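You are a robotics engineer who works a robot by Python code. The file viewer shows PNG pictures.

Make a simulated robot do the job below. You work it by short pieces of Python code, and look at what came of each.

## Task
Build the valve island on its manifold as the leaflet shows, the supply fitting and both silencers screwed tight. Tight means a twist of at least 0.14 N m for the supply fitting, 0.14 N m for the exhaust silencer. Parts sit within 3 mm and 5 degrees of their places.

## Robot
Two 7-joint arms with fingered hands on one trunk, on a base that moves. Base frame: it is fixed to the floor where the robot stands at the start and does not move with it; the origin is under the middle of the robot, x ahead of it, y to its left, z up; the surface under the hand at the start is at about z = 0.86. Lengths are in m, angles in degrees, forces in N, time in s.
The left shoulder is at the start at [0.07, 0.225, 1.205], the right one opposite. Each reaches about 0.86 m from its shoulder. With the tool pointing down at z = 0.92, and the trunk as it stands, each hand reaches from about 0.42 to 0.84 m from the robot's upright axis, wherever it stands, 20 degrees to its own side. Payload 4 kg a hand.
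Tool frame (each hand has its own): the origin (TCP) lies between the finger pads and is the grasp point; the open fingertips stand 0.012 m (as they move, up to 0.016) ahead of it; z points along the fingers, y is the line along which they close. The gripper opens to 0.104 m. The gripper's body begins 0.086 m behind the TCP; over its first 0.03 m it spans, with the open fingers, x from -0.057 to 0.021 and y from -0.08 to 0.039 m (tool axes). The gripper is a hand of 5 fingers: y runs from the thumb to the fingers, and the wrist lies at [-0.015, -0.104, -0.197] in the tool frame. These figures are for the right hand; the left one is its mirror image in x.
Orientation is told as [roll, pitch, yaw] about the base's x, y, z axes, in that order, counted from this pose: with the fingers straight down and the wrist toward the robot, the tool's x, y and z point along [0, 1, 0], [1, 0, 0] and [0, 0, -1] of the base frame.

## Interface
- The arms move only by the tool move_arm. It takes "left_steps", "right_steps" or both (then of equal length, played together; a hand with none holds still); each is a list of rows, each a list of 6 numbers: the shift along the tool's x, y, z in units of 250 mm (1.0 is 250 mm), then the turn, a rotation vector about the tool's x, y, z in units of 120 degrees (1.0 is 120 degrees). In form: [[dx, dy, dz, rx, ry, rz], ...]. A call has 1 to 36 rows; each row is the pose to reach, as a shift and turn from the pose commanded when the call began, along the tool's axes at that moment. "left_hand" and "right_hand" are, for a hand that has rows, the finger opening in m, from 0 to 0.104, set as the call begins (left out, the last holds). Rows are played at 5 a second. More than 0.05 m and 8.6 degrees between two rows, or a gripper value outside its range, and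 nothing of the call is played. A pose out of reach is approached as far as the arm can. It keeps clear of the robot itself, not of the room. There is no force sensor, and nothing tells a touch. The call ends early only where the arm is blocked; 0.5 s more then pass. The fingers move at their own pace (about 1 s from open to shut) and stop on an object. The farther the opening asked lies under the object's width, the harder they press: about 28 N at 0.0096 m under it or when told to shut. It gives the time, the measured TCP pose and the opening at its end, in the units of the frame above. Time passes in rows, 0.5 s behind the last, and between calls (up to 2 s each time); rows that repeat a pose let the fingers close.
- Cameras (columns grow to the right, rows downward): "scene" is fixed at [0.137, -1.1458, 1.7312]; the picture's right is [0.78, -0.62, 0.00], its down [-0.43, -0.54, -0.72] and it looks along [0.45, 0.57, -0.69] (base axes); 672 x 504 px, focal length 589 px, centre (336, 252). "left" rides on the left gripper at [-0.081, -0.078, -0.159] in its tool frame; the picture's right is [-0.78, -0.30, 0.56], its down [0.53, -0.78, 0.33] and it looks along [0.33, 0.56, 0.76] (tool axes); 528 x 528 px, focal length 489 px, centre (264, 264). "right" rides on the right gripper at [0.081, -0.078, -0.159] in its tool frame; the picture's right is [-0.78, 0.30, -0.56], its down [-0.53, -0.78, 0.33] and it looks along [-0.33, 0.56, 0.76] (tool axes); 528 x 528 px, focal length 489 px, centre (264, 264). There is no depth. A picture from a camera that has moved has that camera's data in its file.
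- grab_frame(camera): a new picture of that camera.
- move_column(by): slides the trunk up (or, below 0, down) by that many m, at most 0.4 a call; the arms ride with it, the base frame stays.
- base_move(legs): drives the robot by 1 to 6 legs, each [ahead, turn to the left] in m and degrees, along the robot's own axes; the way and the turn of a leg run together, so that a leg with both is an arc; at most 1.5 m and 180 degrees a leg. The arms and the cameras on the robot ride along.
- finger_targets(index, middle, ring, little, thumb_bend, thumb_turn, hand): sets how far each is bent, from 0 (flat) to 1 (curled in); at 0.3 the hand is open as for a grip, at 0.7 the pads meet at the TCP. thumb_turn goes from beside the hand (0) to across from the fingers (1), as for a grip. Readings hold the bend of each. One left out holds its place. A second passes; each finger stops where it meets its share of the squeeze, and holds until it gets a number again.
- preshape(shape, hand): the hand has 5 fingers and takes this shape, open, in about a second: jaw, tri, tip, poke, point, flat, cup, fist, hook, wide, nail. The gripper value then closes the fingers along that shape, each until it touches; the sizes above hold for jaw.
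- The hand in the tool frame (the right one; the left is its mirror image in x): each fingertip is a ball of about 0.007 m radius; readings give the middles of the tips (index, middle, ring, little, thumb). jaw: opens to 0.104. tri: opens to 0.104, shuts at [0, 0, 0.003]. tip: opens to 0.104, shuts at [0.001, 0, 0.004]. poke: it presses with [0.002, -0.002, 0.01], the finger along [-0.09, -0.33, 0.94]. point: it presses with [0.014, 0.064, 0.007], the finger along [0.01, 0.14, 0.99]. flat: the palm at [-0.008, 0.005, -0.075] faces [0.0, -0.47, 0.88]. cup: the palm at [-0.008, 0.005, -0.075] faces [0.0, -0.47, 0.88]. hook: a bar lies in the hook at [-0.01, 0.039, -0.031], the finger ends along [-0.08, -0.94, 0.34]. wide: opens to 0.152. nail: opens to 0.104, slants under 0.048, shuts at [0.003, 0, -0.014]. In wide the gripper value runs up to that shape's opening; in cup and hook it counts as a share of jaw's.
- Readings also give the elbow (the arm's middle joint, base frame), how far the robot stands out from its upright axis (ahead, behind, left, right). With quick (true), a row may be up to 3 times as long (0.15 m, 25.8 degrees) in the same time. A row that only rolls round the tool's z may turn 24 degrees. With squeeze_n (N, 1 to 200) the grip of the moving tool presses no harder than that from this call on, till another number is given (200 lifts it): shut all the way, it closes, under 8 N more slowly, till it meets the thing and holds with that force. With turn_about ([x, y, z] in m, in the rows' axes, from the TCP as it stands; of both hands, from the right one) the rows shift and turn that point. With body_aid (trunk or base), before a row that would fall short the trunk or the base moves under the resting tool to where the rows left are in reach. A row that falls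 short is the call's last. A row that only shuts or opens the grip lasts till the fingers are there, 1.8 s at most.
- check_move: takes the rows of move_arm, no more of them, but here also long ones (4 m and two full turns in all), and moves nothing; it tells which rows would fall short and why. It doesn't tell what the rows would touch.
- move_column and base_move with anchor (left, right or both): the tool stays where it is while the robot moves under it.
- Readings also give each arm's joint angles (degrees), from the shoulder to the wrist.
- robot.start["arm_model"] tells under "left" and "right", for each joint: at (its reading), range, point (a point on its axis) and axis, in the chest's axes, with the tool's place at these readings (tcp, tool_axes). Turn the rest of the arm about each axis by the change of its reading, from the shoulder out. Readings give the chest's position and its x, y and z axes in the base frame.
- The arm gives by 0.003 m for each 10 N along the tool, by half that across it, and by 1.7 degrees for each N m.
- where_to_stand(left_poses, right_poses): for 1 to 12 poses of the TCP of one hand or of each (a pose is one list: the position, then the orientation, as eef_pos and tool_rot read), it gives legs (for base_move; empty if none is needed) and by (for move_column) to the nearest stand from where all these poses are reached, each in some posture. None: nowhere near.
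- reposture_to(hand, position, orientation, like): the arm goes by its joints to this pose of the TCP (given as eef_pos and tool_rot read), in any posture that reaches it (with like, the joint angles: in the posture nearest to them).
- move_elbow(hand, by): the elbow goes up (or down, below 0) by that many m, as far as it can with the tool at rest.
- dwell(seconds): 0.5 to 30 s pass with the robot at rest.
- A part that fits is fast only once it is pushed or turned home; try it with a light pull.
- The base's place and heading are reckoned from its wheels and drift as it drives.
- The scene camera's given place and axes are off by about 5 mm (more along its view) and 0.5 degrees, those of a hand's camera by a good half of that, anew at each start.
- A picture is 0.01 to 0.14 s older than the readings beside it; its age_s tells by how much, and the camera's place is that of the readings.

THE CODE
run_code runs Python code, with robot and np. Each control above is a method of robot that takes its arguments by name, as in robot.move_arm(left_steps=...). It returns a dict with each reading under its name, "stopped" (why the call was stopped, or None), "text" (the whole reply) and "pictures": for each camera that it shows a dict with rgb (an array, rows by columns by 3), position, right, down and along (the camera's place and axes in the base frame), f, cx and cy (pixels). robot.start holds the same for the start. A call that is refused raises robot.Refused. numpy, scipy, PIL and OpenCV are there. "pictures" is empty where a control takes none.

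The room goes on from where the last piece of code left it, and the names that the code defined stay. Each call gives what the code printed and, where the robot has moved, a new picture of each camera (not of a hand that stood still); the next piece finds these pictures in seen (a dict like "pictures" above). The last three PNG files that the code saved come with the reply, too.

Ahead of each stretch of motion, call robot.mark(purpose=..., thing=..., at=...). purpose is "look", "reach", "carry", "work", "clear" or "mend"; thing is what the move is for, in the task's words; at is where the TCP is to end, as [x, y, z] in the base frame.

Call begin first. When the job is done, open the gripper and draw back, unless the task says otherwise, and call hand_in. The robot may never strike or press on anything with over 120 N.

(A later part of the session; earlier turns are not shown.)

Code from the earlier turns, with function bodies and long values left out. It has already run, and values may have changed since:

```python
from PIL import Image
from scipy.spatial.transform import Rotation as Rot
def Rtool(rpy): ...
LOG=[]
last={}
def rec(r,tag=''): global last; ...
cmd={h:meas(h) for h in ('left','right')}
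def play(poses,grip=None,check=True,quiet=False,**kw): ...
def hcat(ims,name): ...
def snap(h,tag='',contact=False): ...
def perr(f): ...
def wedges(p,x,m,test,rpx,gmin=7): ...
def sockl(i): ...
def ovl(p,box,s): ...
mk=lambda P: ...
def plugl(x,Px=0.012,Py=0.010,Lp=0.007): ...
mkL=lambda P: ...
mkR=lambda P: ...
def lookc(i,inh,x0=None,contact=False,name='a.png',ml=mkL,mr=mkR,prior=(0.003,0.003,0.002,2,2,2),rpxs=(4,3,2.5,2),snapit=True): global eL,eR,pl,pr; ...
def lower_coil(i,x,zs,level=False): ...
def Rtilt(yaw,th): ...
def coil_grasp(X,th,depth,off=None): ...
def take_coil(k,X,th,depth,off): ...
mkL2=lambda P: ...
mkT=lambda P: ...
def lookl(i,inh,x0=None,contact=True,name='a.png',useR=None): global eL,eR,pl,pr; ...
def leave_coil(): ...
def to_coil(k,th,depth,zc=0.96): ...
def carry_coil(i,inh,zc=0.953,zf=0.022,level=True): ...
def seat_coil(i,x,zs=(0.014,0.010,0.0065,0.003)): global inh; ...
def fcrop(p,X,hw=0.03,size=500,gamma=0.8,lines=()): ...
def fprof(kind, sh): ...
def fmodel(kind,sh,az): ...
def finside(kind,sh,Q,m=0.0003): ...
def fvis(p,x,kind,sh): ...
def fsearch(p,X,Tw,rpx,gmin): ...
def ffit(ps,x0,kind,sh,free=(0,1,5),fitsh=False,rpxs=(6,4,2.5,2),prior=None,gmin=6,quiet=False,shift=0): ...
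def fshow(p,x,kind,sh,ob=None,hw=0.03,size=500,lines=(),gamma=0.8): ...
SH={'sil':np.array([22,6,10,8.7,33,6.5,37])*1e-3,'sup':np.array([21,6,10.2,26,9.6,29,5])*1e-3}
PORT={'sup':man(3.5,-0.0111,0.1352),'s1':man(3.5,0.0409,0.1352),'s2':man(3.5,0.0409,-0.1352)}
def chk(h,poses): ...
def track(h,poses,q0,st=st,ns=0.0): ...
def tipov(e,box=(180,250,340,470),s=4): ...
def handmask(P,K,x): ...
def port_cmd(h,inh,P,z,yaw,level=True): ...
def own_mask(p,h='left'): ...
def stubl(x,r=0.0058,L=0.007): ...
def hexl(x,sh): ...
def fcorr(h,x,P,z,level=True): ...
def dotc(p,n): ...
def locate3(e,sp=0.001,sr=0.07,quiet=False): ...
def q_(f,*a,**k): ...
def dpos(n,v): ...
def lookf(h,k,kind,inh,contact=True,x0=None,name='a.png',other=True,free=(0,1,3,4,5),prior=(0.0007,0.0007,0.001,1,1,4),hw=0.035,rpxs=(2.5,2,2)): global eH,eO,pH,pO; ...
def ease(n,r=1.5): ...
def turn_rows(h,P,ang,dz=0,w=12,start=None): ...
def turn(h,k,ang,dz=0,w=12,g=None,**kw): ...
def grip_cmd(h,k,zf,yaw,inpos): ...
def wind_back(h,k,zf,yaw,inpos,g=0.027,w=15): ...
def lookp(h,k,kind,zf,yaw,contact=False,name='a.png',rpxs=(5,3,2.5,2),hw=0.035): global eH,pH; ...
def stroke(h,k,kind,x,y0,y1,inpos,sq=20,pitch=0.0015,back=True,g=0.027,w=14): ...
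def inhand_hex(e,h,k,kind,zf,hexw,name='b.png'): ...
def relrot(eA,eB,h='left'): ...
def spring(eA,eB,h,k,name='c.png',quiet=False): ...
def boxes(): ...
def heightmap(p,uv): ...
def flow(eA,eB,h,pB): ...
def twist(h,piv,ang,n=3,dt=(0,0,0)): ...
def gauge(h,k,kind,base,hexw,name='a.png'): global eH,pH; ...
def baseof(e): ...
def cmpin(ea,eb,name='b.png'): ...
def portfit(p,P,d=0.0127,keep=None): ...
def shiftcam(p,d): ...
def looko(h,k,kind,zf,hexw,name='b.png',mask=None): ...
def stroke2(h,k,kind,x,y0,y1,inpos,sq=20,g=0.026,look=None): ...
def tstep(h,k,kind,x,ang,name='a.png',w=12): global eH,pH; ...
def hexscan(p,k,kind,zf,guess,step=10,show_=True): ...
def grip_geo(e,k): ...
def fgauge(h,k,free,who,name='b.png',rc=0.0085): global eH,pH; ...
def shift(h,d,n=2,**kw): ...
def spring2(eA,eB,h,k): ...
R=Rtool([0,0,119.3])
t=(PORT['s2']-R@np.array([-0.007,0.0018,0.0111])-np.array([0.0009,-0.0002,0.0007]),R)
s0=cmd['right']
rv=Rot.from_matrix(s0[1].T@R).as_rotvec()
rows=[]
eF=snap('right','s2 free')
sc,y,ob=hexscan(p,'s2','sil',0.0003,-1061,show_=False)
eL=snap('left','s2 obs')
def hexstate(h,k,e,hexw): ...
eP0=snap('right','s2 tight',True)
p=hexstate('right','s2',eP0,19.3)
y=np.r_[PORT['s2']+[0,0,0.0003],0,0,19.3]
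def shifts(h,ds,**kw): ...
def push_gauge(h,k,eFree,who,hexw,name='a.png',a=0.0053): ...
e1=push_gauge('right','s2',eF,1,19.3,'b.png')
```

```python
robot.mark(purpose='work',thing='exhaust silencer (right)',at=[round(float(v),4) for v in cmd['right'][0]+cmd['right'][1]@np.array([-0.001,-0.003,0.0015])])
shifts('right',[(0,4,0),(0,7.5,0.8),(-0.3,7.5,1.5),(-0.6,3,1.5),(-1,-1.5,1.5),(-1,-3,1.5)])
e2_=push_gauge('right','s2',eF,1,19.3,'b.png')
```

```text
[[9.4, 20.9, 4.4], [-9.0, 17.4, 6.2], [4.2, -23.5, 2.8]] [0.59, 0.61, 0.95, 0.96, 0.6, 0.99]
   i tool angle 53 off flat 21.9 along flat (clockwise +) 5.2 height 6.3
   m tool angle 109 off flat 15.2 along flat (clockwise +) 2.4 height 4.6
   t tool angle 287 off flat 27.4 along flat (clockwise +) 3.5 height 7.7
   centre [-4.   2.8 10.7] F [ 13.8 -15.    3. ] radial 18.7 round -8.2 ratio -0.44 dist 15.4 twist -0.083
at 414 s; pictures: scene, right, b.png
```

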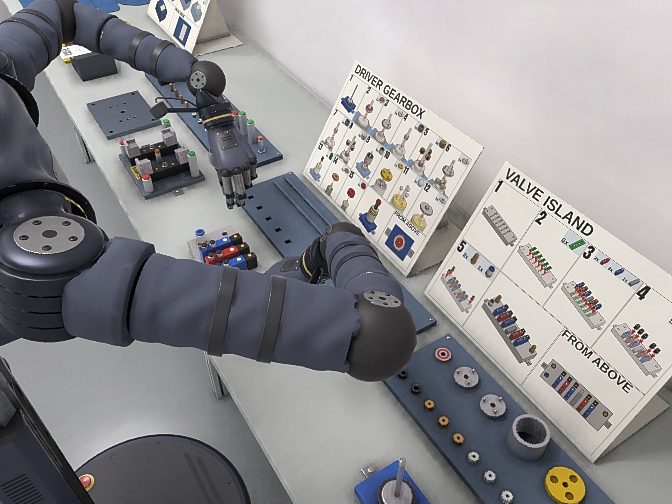

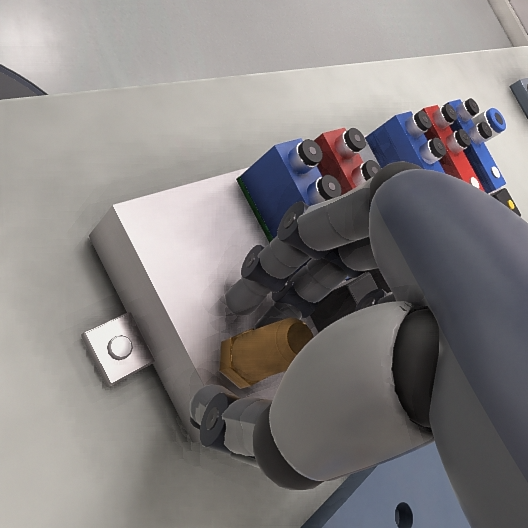

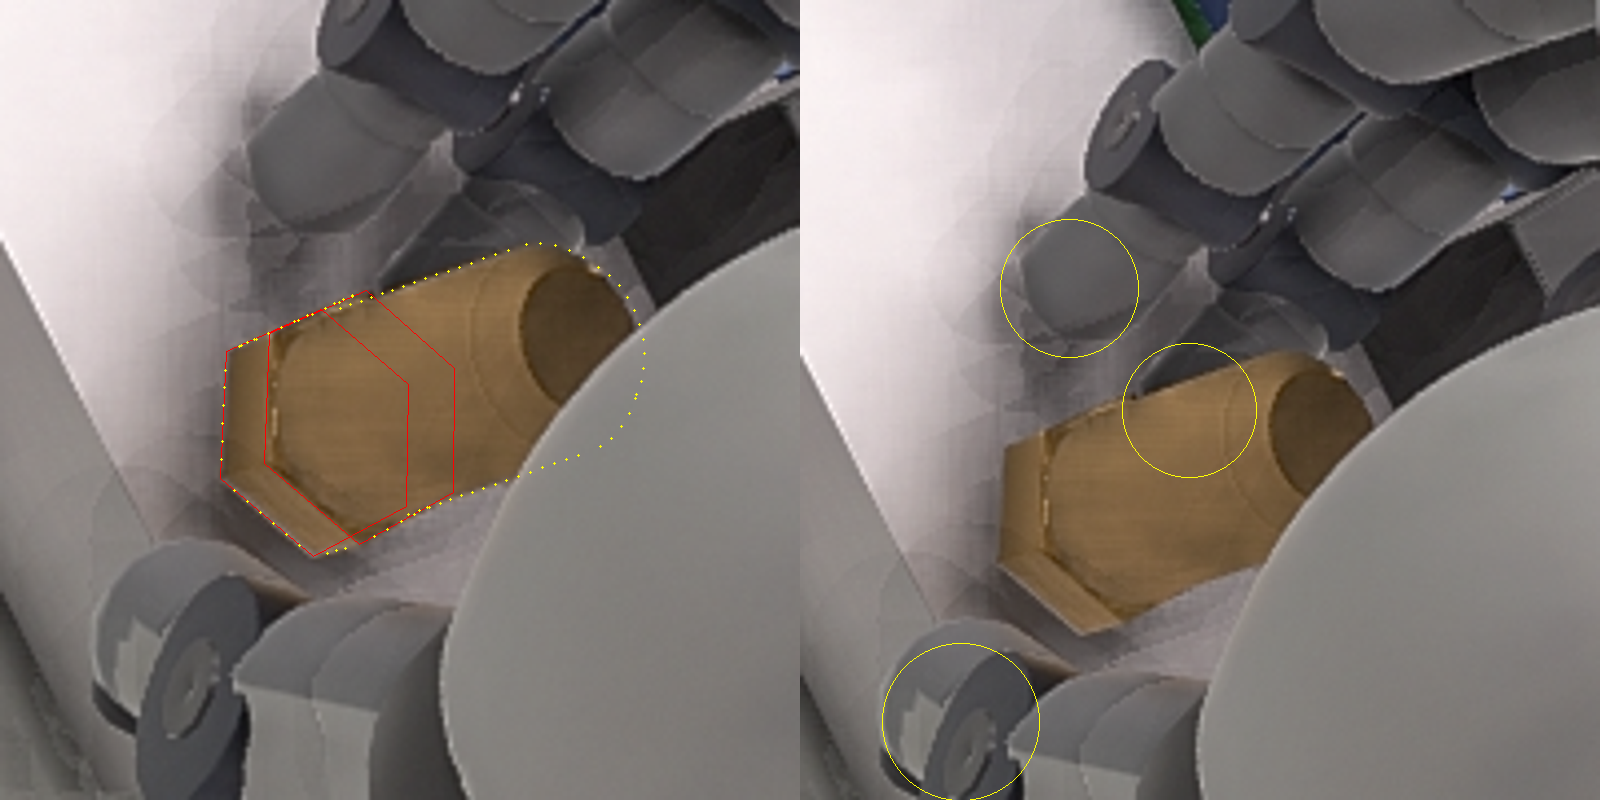

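```python
for e in (eF,eP0,e1,e2_):
    R=e['cR'];print(e['i'],'read dev tool',np.round(R.T@(e['tp']-e['cp'])*1e3,1),np.round(R.T@np.degrees(Rot.from_matrix(e['tR']@R.T).as_rotvec()),2),e['q']);grip_geo(e,'s2')
for e in (e1,e2_): spring2(e,eF,'right','s2')
eL=snap('left','s2 obs');eLp=[e for e in LOG if e['cam']=='left'][-2]
hcat([Image.fromarray(e['rgb'][20:190,150:330]).resize((900,850),Image.LANCZOS) for e in (eLp,eL)],'a.png')
hcat([Image.fromarray(e['rgb'][160:460,180:430]).resize((625,750),Image.LANCZOS) for e in (eF,e1,e2_)],'b.png')
print(last['text'])
```

```text
248 read dev tool [ 0.2 -0.7 -0.9] [ 0.  -0.1  0.1] [  76.8   38.3 -108.5  100.5  114.1  -51.9  -79.3]
  centre [-7.   2.  11.1] angles [ 49. 102. 280.] dist [25.1 23.8 29.1] true-cmd tool [-0.64 -0.83 -0.65] rot [0.26 0.05 0.11]
250 read dev tool [-1.  -3.  -0.9] [ 0.  -0.1  0.1] [  76.9   38.4 -108.4  100.5  114.1  -52.   -79.3]
  centre [-7.3  3.1 12.3] angles [ 47. 107. 343.] dist [24.4 14.6 14.1] true-cmd tool [-0.36 -1.99 -1.89] rot [ 0.16 -0.07  0.09]
251 read dev tool [-0.4  1.2 -3.5] [-0.4 -0.1 -0.1] [  76.8   38.3 -108.3  100.7  114.2  -51.9  -79.3]
  centre [-7.4 -1.1 13.3] angles [ 53. 111. 297.] dist [27.7 15.4 25.2] true-cmd tool [-0.23  2.21 -2.9 ] rot [0.53 0.11 0.19]
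252 read dev tool [-3.4  2.2 -2.4] [-0.2 -0.1  0.1] [  76.3   38.2 -107.8   99.8  114.1  -52.2  -79.7]
  centre [-4.   2.8 10.7] angles [ 53. 109. 287.] dist [22.5 15.4 27.5] true-cmd tool [-2.65  1.34 -1.75] rot [ 0.35 -0.06 -0.  ]
251 vs 248 inl 43/78 F [ -2.4 -20.5   7.1] rot [-0.327 -0.044 -0.081] centre [-7.5 -1. ] gauge twist -0.104 single-contact twist (i,m,t) [-0.09   0.082 -0.099]
252 vs 248 inl 51/82 F [ 13.  -14.8   3.8] rot [ 0.04  -0.271  0.168] centre [-4.2  2.9] gauge twist -0.123 single-contact twist (i,m,t) [-0.164 -0.065  0.067]
t: 413.9
left_eef_pos: [0.555, -0.2983, 1.0009]
left_tool_rot: [-0.3, 0.0, -100.1]
left_finger_gap: 0.0269
left_shape: tri
left_bend: [0.6, 0.6, 0.95, 0.96, 0.59, 1.0]
left_fingertips: [[-0.0102, 0.0196, 0.0041], [0.0092, 0.0196, 0.004], [0.0248, -0.0071, -0.055], [0.0356, -0.0088, -0.0618], [0.0, -0.0223, 0.0019]]
left_joint angles: [83.7, 61.0, -101.6, 114.6, 109.9, -49.8, -53.4]
left_elbow: [0.4265, 0.0538, 1.2792]
right_eef_pos: [0.5109, -0.5448, 0.9064]
right_tool_rot: [-0.1, -0.2, 119.2]
right_finger_gap: 0.0299
right_shape: fingers
right_bend: [0.59, 0.61, 0.95, 0.96, 0.6, 0.99]
right_fingertips: [[0.0094, 0.0209, 0.0044], [-0.009, 0.0174, 0.0062], [-0.0253, -0.0071, -0.0549], [-0.0361, -0.0074, -0.0624], [0.0042, -0.0235, 0.0028]]
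right_joint angles: [76.3, 38.2, -107.8, 99.8, 114.1, -52.2, -79.7]
right_elbow: [0.4216, -0.8703, 1.2335]
right joints allow a turn about the tool's z of: [30.0, -140.0]
trunk travel left (down, up): [-0.799, 0.141]
robot x, y, heading: [0.1283, -0.4212, -5.5]
stands out: [0.523, 0.27, 0.577, 0.487]
chest position: [0.1322, -0.4225, 1.3015]
chest axes: [[0.9951, -0.0989, -0.0002], [0.0989, 0.9951, -0.0015], [0.0003, 0.0014, 1.0]]
at 414 s; pictures: a.png, b.png
```

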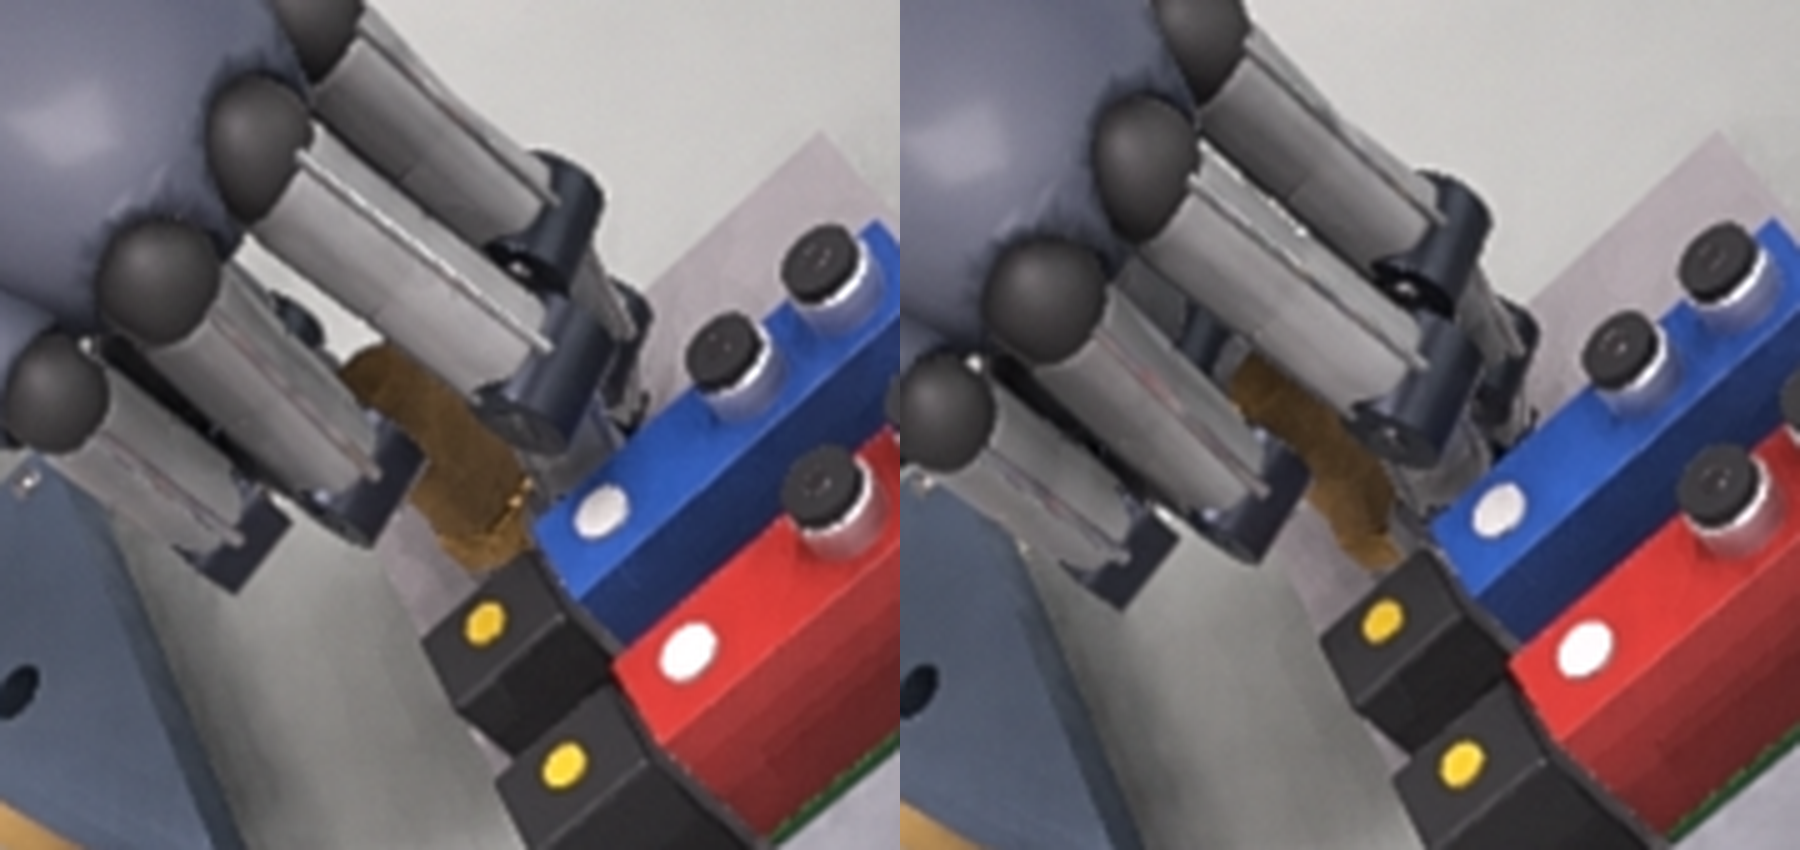

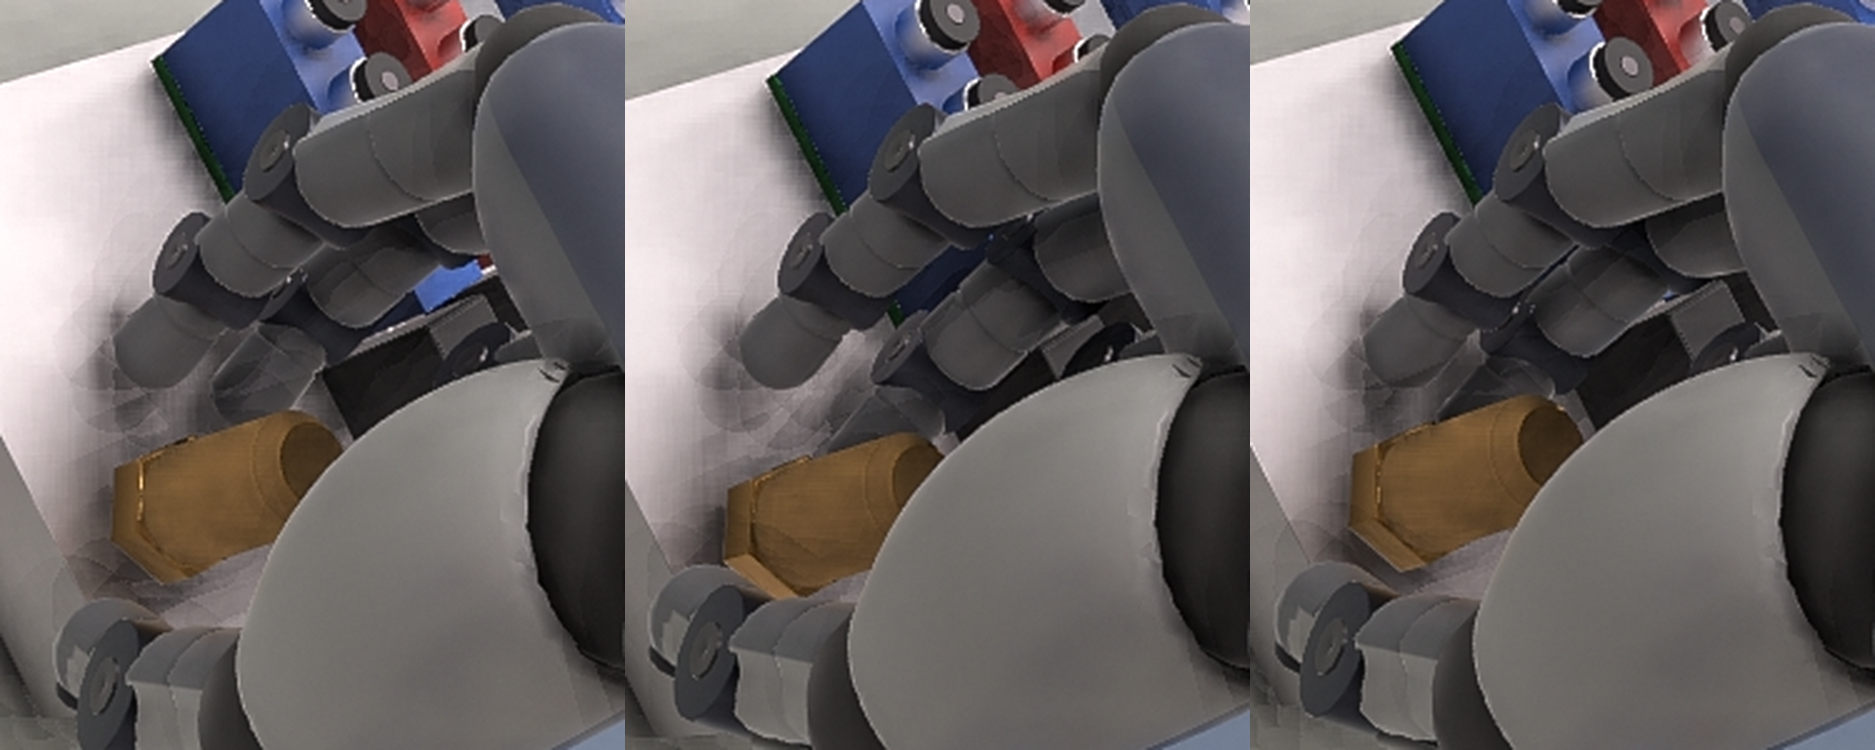

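```python
shifts('right',[(-2,-0.7,0),(-4.5,-1.5,0)])
e3=push_gauge('right','s2',eF,1,19.3,'b.png');spring2(e3,eF,'right','s2')
R=e3['cR'];print('read dev tool',np.round(R.T@(e3['tp']-e3['cp'])*1e3,1))
```

```text
[[9.4, 20.9, 4.4], [-9.8, 15.6, 6.8], [4.2, -23.5, 2.8]] [0.59, 0.61, 0.95, 0.96, 0.6, 0.99]
   i tool angle 58 off flat 21.2 along flat (clockwise +) 6.6 height 7.3
   m tool angle 118 off flat 14.5 along flat (clockwise +) 4.8 height 4.9
   t tool angle 285 off flat 26.5 along flat (clockwise +) 2.2 height 8.5
   centre [-2.6  2.1 11.6] F [ -6.5 -29.2   5.8] radial 22.7 round 19.5 ratio 0.86 dist 15.3 twist 0.195
254 vs 248 inl 49/83 F [ -6.9 -26.9   8.3] rot [-0.168 -0.14  -0.002] centre [-2.7  2.6] gauge twist -0.089 single-contact twist (i,m,t) [-0.077  0.161 -0.115]
read dev tool [ 0.4  2.5 -2.6]
at 415 s; pictures: scene, b.png
```

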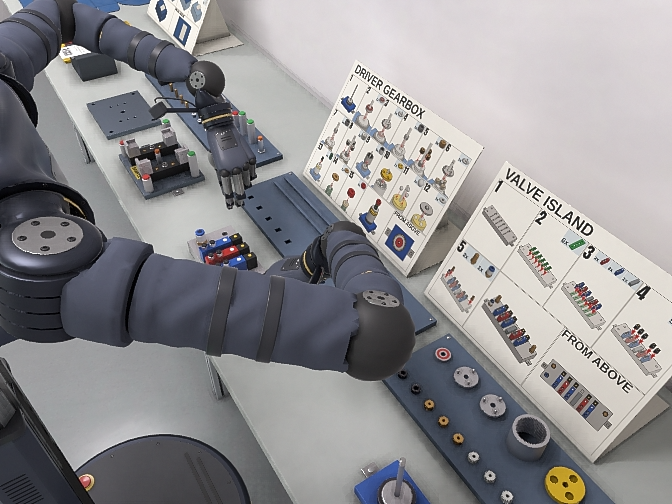

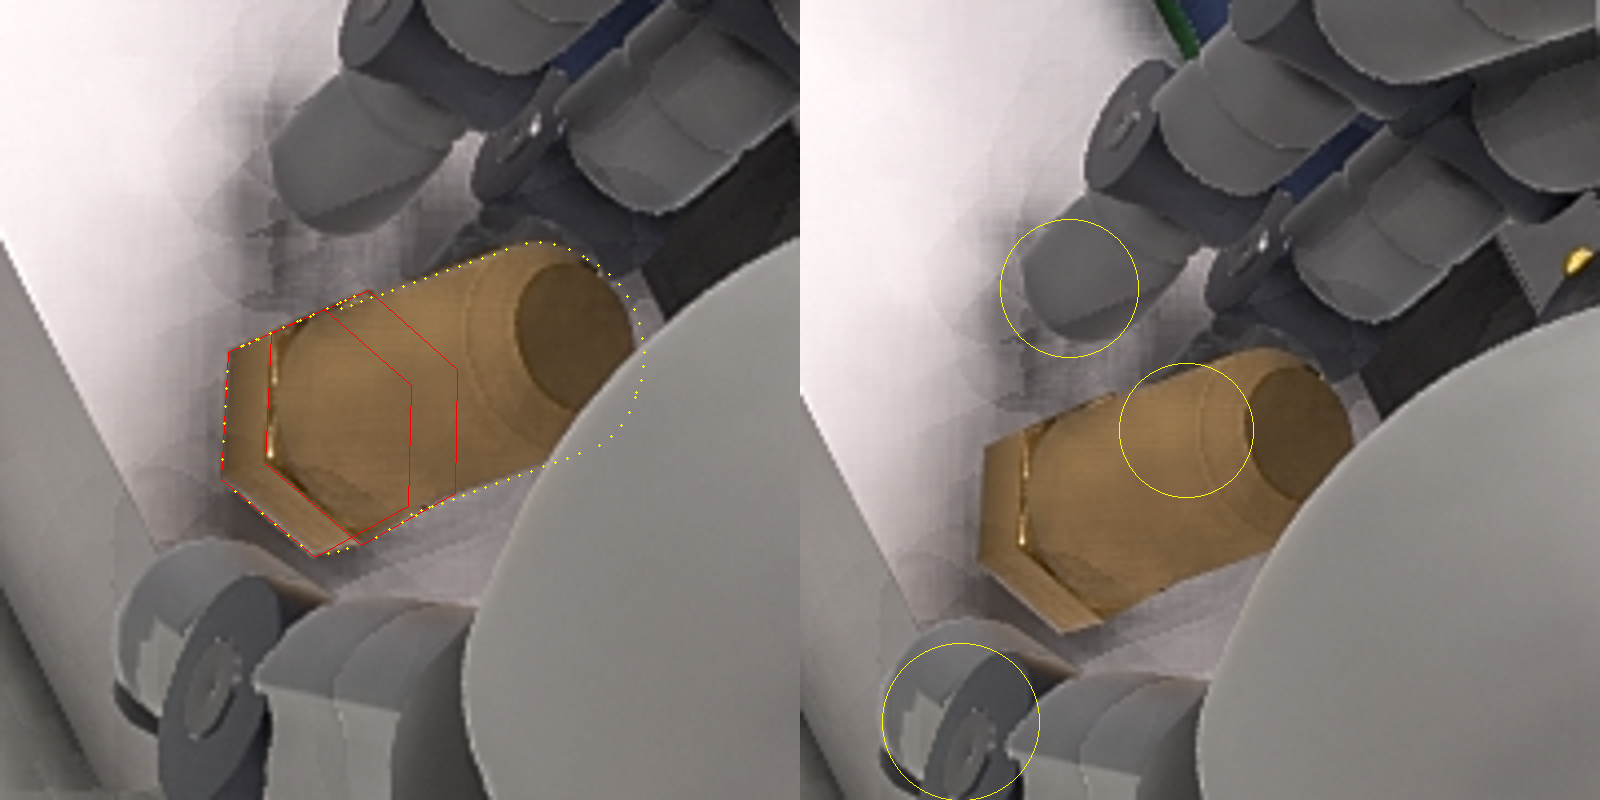

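```python
shifts('right',[(-0.7,-1.0,0),(-1.5,-2.2,0)])
e4=push_gauge('right','s2',eF,1,19.3,'b.png');spring2(e4,eF,'right','s2')
R=e4['cR'];print('read dev tool',np.round(R.T@(e4['tp']-e4['cp'])*1e3,1))
```

```text
[[9.4, 20.9, 4.4], [-9.8, 15.6, 6.8], [4.2, -23.5, 2.8]] [0.59, 0.61, 0.95, 0.96, 0.6, 0.99]
   i tool angle 59 off flat 18.2 along flat (clockwise +) 6.1 height 8.0
   m tool angle 130 off flat 12.6 along flat (clockwise +) 7.2 height 5.6
   t tool angle 280 off flat 28.4 along flat (clockwise +) -0.3 height 9.2
   centre [-0.5  4.5 12.3] F [ -2.6 -28.4   8.2] radial 20.2 round 20.2 ratio 1.00 dist 14.5 twist 0.186
255 vs 248 inl 28/72 F [ -2.4 -28.3   8.3] rot [-0.238 -0.01  -0.067] centre [-0.5  4.6] gauge twist 0.015 single-contact twist (i,m,t) [-0.107  0.171 -0.06 ]
read dev tool [ 0.7  3.9 -2.8]
at 415 s; pictures: scene, b.png
```

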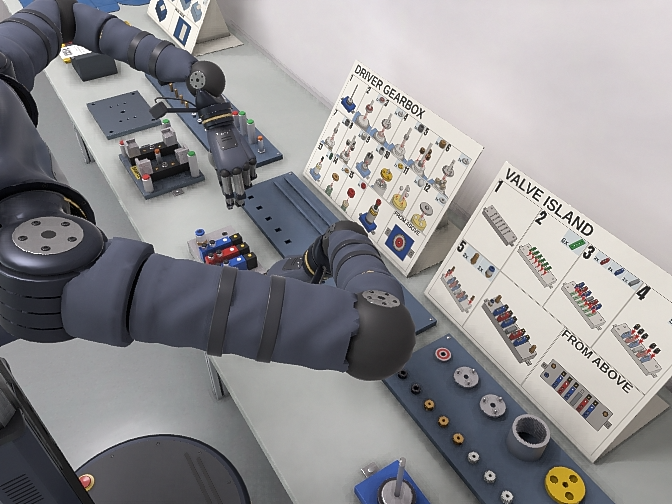

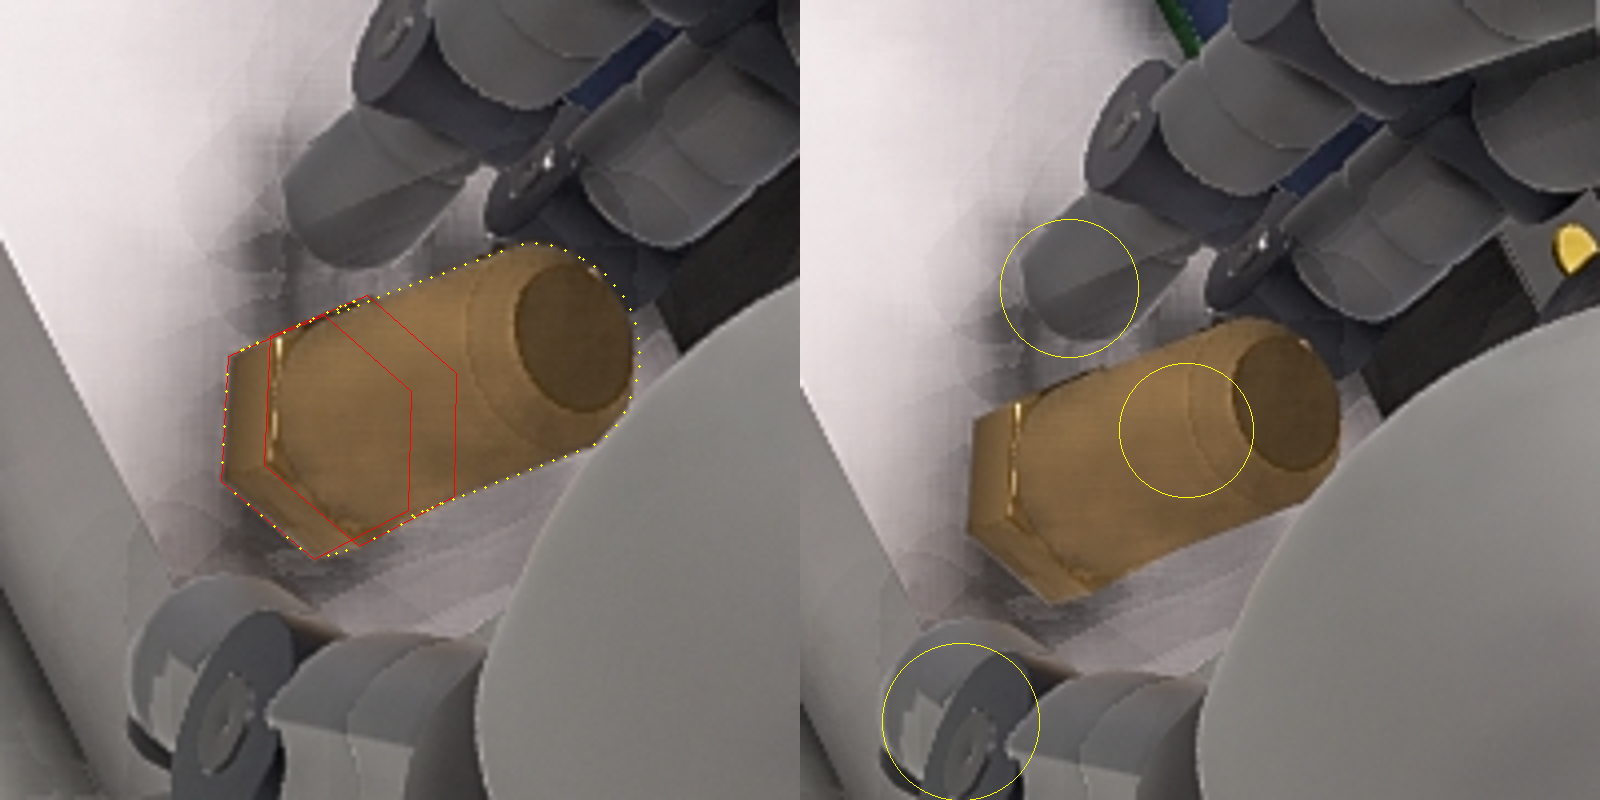

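```python
rec(robot.dwell(seconds=0.5),'dwell');e5=push_gauge('right','s2',eF,1,19.3,'a.png');spring2(e5,e4,'right','s2')
rec(robot.dwell(seconds=0.5),'dwell');e6=push_gauge('right','s2',eF,1,19.3,'b.png');spring2(e6,e5,'right','s2')
print(e3['t'],e4['t'],e5['t'],e6['t'])
```

```text
[[9.4, 20.9, 4.4], [-9.8, 15.6, 6.8], [4.2, -23.5, 2.8]] [0.59, 0.61, 0.95, 0.96, 0.6, 0.99]
   i tool angle 59 off flat 18.0 along flat (clockwise +) 6.1 height 8.0
   m tool angle 130 off flat 12.5 along flat (clockwise +) -7.1 height 5.6
   t tool angle 279 off flat 28.6 along flat (clockwise +) -0.4 height 9.3
   centre [-0.4  4.6 12.3] F [ -2.1 -27.5   8.3] radial 19.5 round 19.4 ratio 0.99 dist 14.5 twist 0.178
256 vs 255 inl 92/101 F [0.9 1.5 0.3] rot [ 0.035 -0.004  0.022] centre [-0.4  4.5] gauge twist -0.008 single-contact twist (i,m,t) [ 0.    -0.014  0.009]
[[9.4, 20.9, 4.4], [-9.8, 15.6, 6.8], [4.2, -23.5, 2.8]] [0.59, 0.61, 0.95, 0.96, 0.6, 0.99]
   i tool angle 59 off flat 18.0 along flat (clockwise +) 6.1 height 7.8
   m tool angle 130 off flat 12.6 along flat (clockwise +) -7.2 height 5.5
   t tool angle 279 off flat 28.5 along flat (clockwise +) -0.4 height 9.1
   centre [-0.4  4.5 12.1] F [ -2.1 -28.1   7.8] radial 20.1 round 19.7 ratio 0.98 dist 14.5 twist 0.182
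257 vs 256 inl 53/91 F [-0.4  0.5  0.2] rot [-0.021  0.001 -0.014] centre [-0.5  4.7] gauge twist 0.007 single-contact twist (i,m,t) [ 0.005  0.    -0.003]
414.6 415.4 415.9 416.4
at 416 s; pictures: scene, a.png, b.png
```

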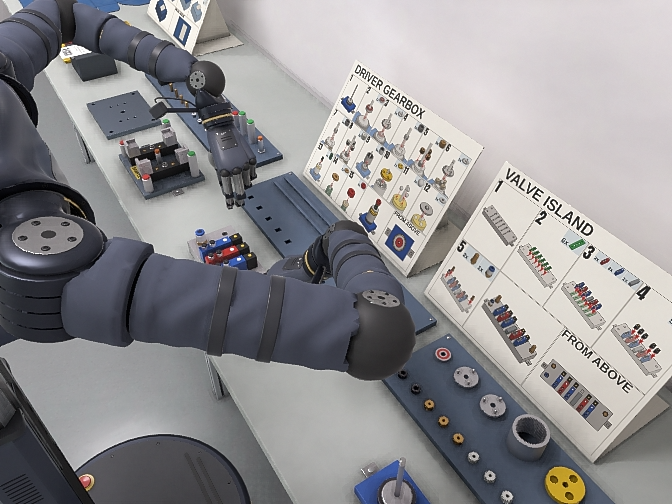

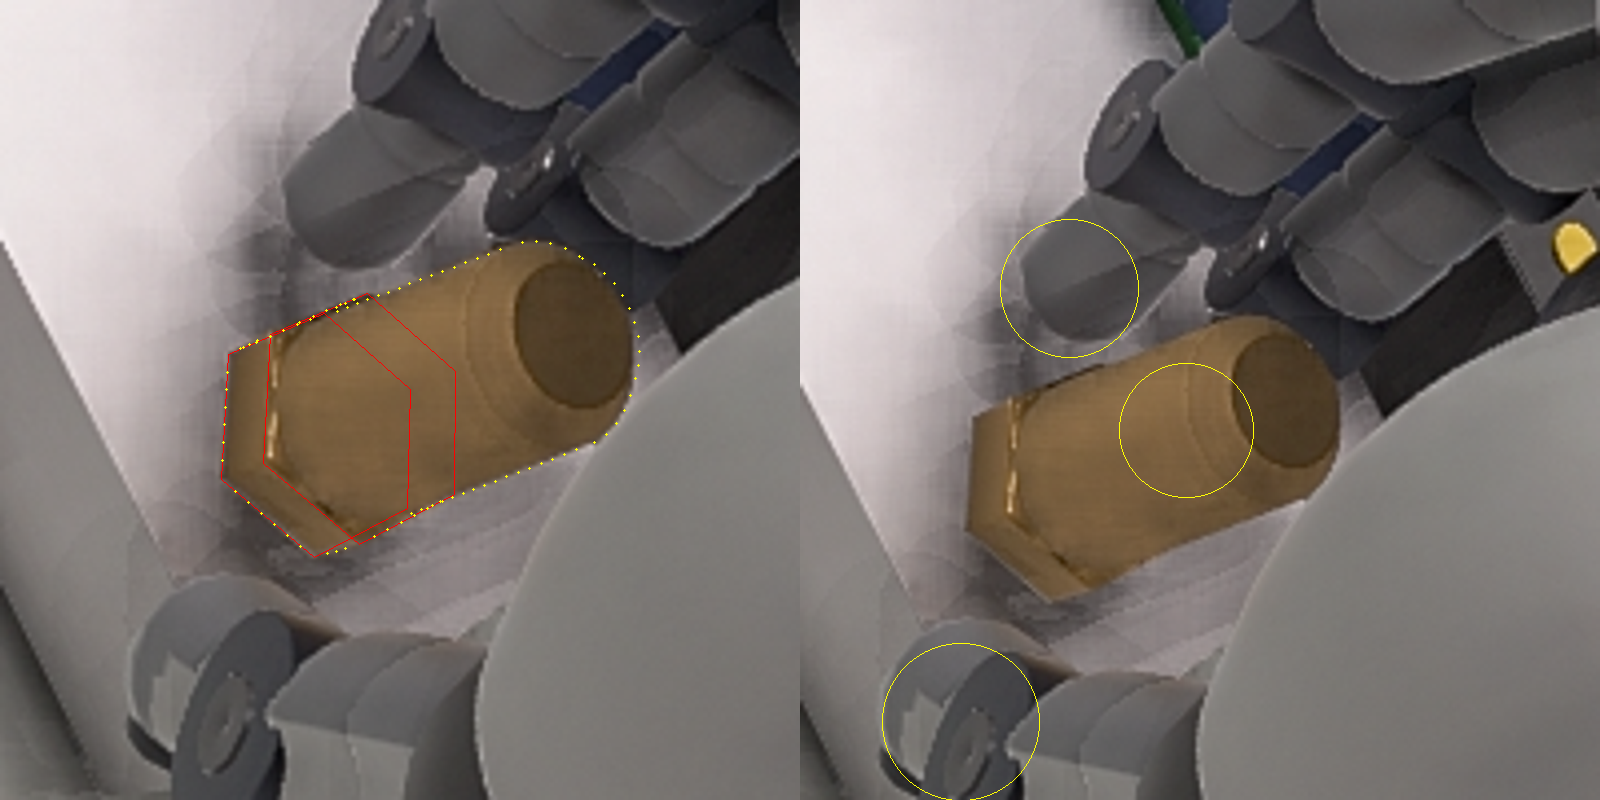

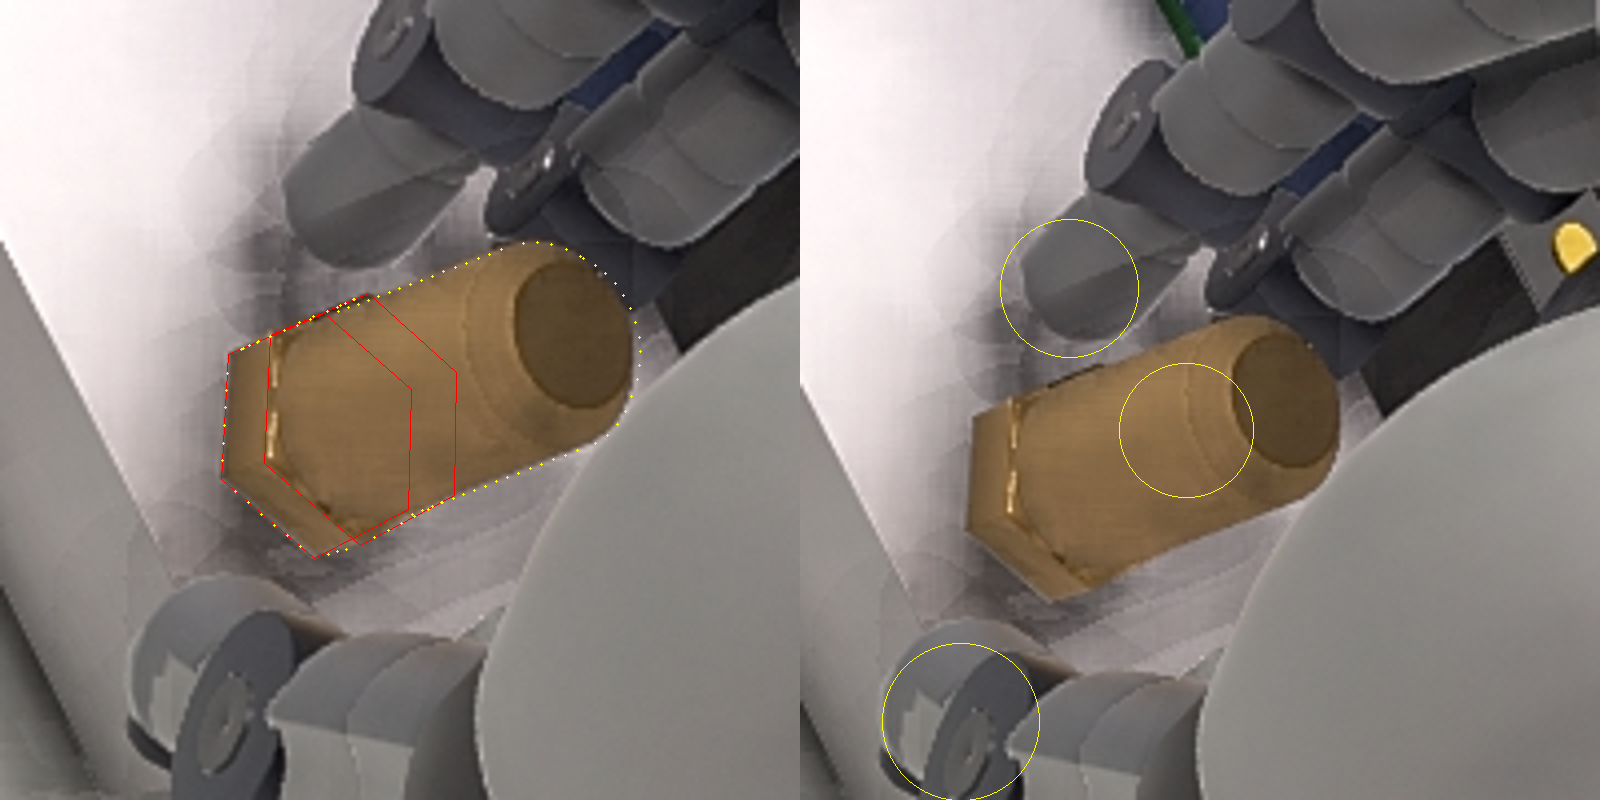

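```python
shifts('right',[(0.4,-1.2,-0.8),(0.9,-2.8,-1.8)])
e7=push_gauge('right','s2',eF,1,19.3,'b.png');spring2(e7,e6,'right','s2')
R=e7['cR'];print('read dev tool',np.round(R.T@(e7['tp']-e7['cp'])*1e3,1))
```

```text
[[9.4, 20.9, 4.4], [-10.4, 17.8, 8.0], [4.2, -23.5, 2.8]] [0.59, 0.59, 0.95, 0.96, 0.6, 0.99]
   i tool angle 55 off flat 16.7 along flat (clockwise +) 4.4 height 9.0
   m tool angle 132 off flat 13.0 along flat (clockwise +) -7.0 height 5.5
   t tool angle 279 off flat 30.7 along flat (clockwise +) -0.7 height 10.3
   centre [-0.5  6.7 13.4] F [  3.6 -31.9   5.8] radial 26.2 round 18.6 ratio 0.71 dist 14.9 twist 0.178
258 vs 257 inl 92/102 F [ 4.8 -6.7 -3.6] rot [ 0.04  -0.086  0.025] centre [-0.6  6.3] gauge twist 0.012 single-contact twist (i,m,t) [-0.066  0.006  0.032]
read dev tool [-1.   4.4 -2.1]
at 417 s; pictures: scene, b.png
```

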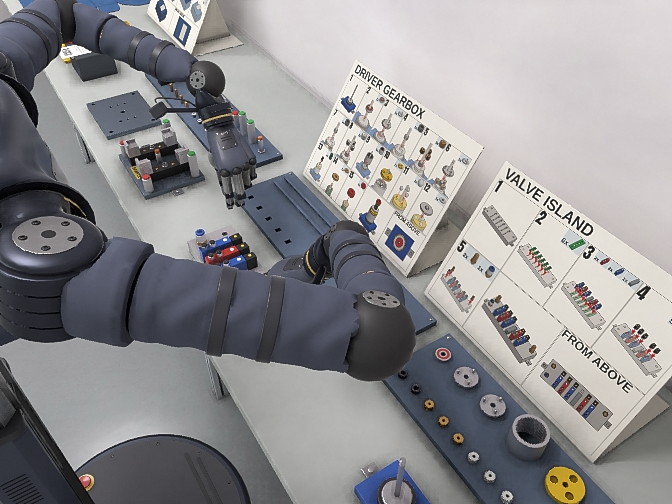

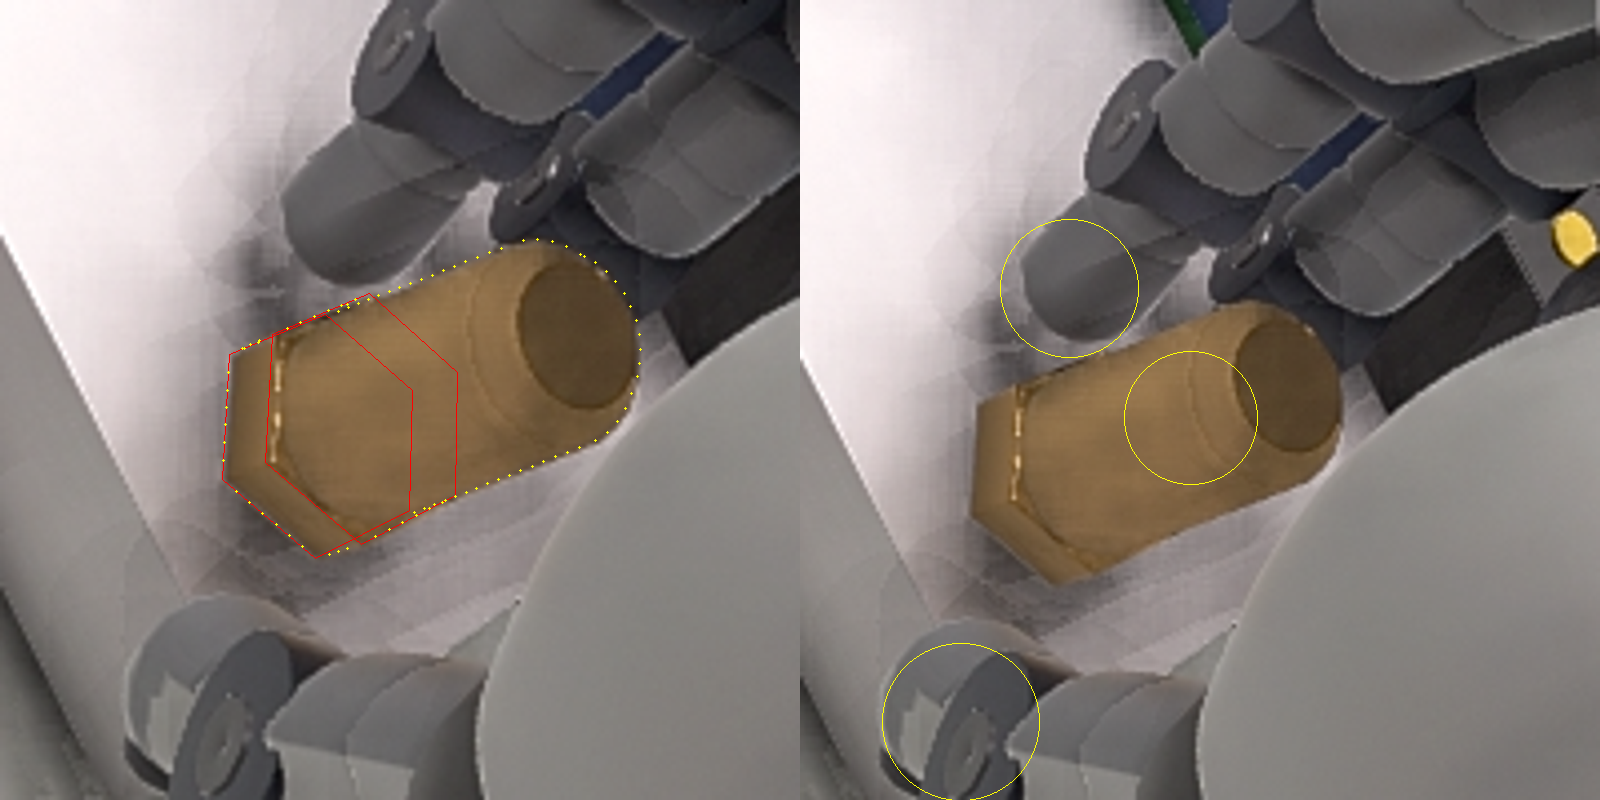

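```python
rec(robot.finger_targets(thumb_bend=0.82,hand='right'),'s2 thumb on')
e8=push_gauge('right','s2',eF,1,19.3,'b.png');spring2(e8,e7,'right','s2');spring2(e8,eF,'right','s2')
R=e8['cR'];print('read dev tool',np.round(R.T@(e8['tp']-e8['cp'])*1e3,1))
```

```text
[[8.9, 23.8, 5.4], [-10.2, 23.3, 8.9], [6.1, 1.6, -0.6]] [0.57, 0.55, 0.95, 0.96, 0.73, 1.0]
   i tool angle 52 off flat 14.3 along flat (clockwise +) 2.8 height 8.2
   m tool angle 132 off flat 13.1 along flat (clockwise +) -6.9 height 4.9
   t tool angle 300 off flat 11.9 along flat (clockwise +) 4.4 height 14.0
   centre [-0.2 12.3 13.6] F [5.1 5.9 6.3] radial -0.9 round -7.7 ratio 8.83 dist 14.9 twist -0.074
259 vs 258 inl 64/90 F [ 1.1 41.1  2.8] rot [-0.146 -0.318  0.007] centre [-0.3 12.9] gauge twist 0.024 single-contact twist (i,m,t) [ 0.219 -0.247  0.181]
259 vs 248 inl 30/73 F [3.9 8.7 8.2] rot [-0.364 -0.454 -0.031] centre [-0.5 12.9] gauge twist 0.072 single-contact twist (i,m,t) [ 0.023 -0.075  0.065]
read dev tool [-1.3 -0.6 -2. ]
at 418 s; pictures: scene, right, b.png
```

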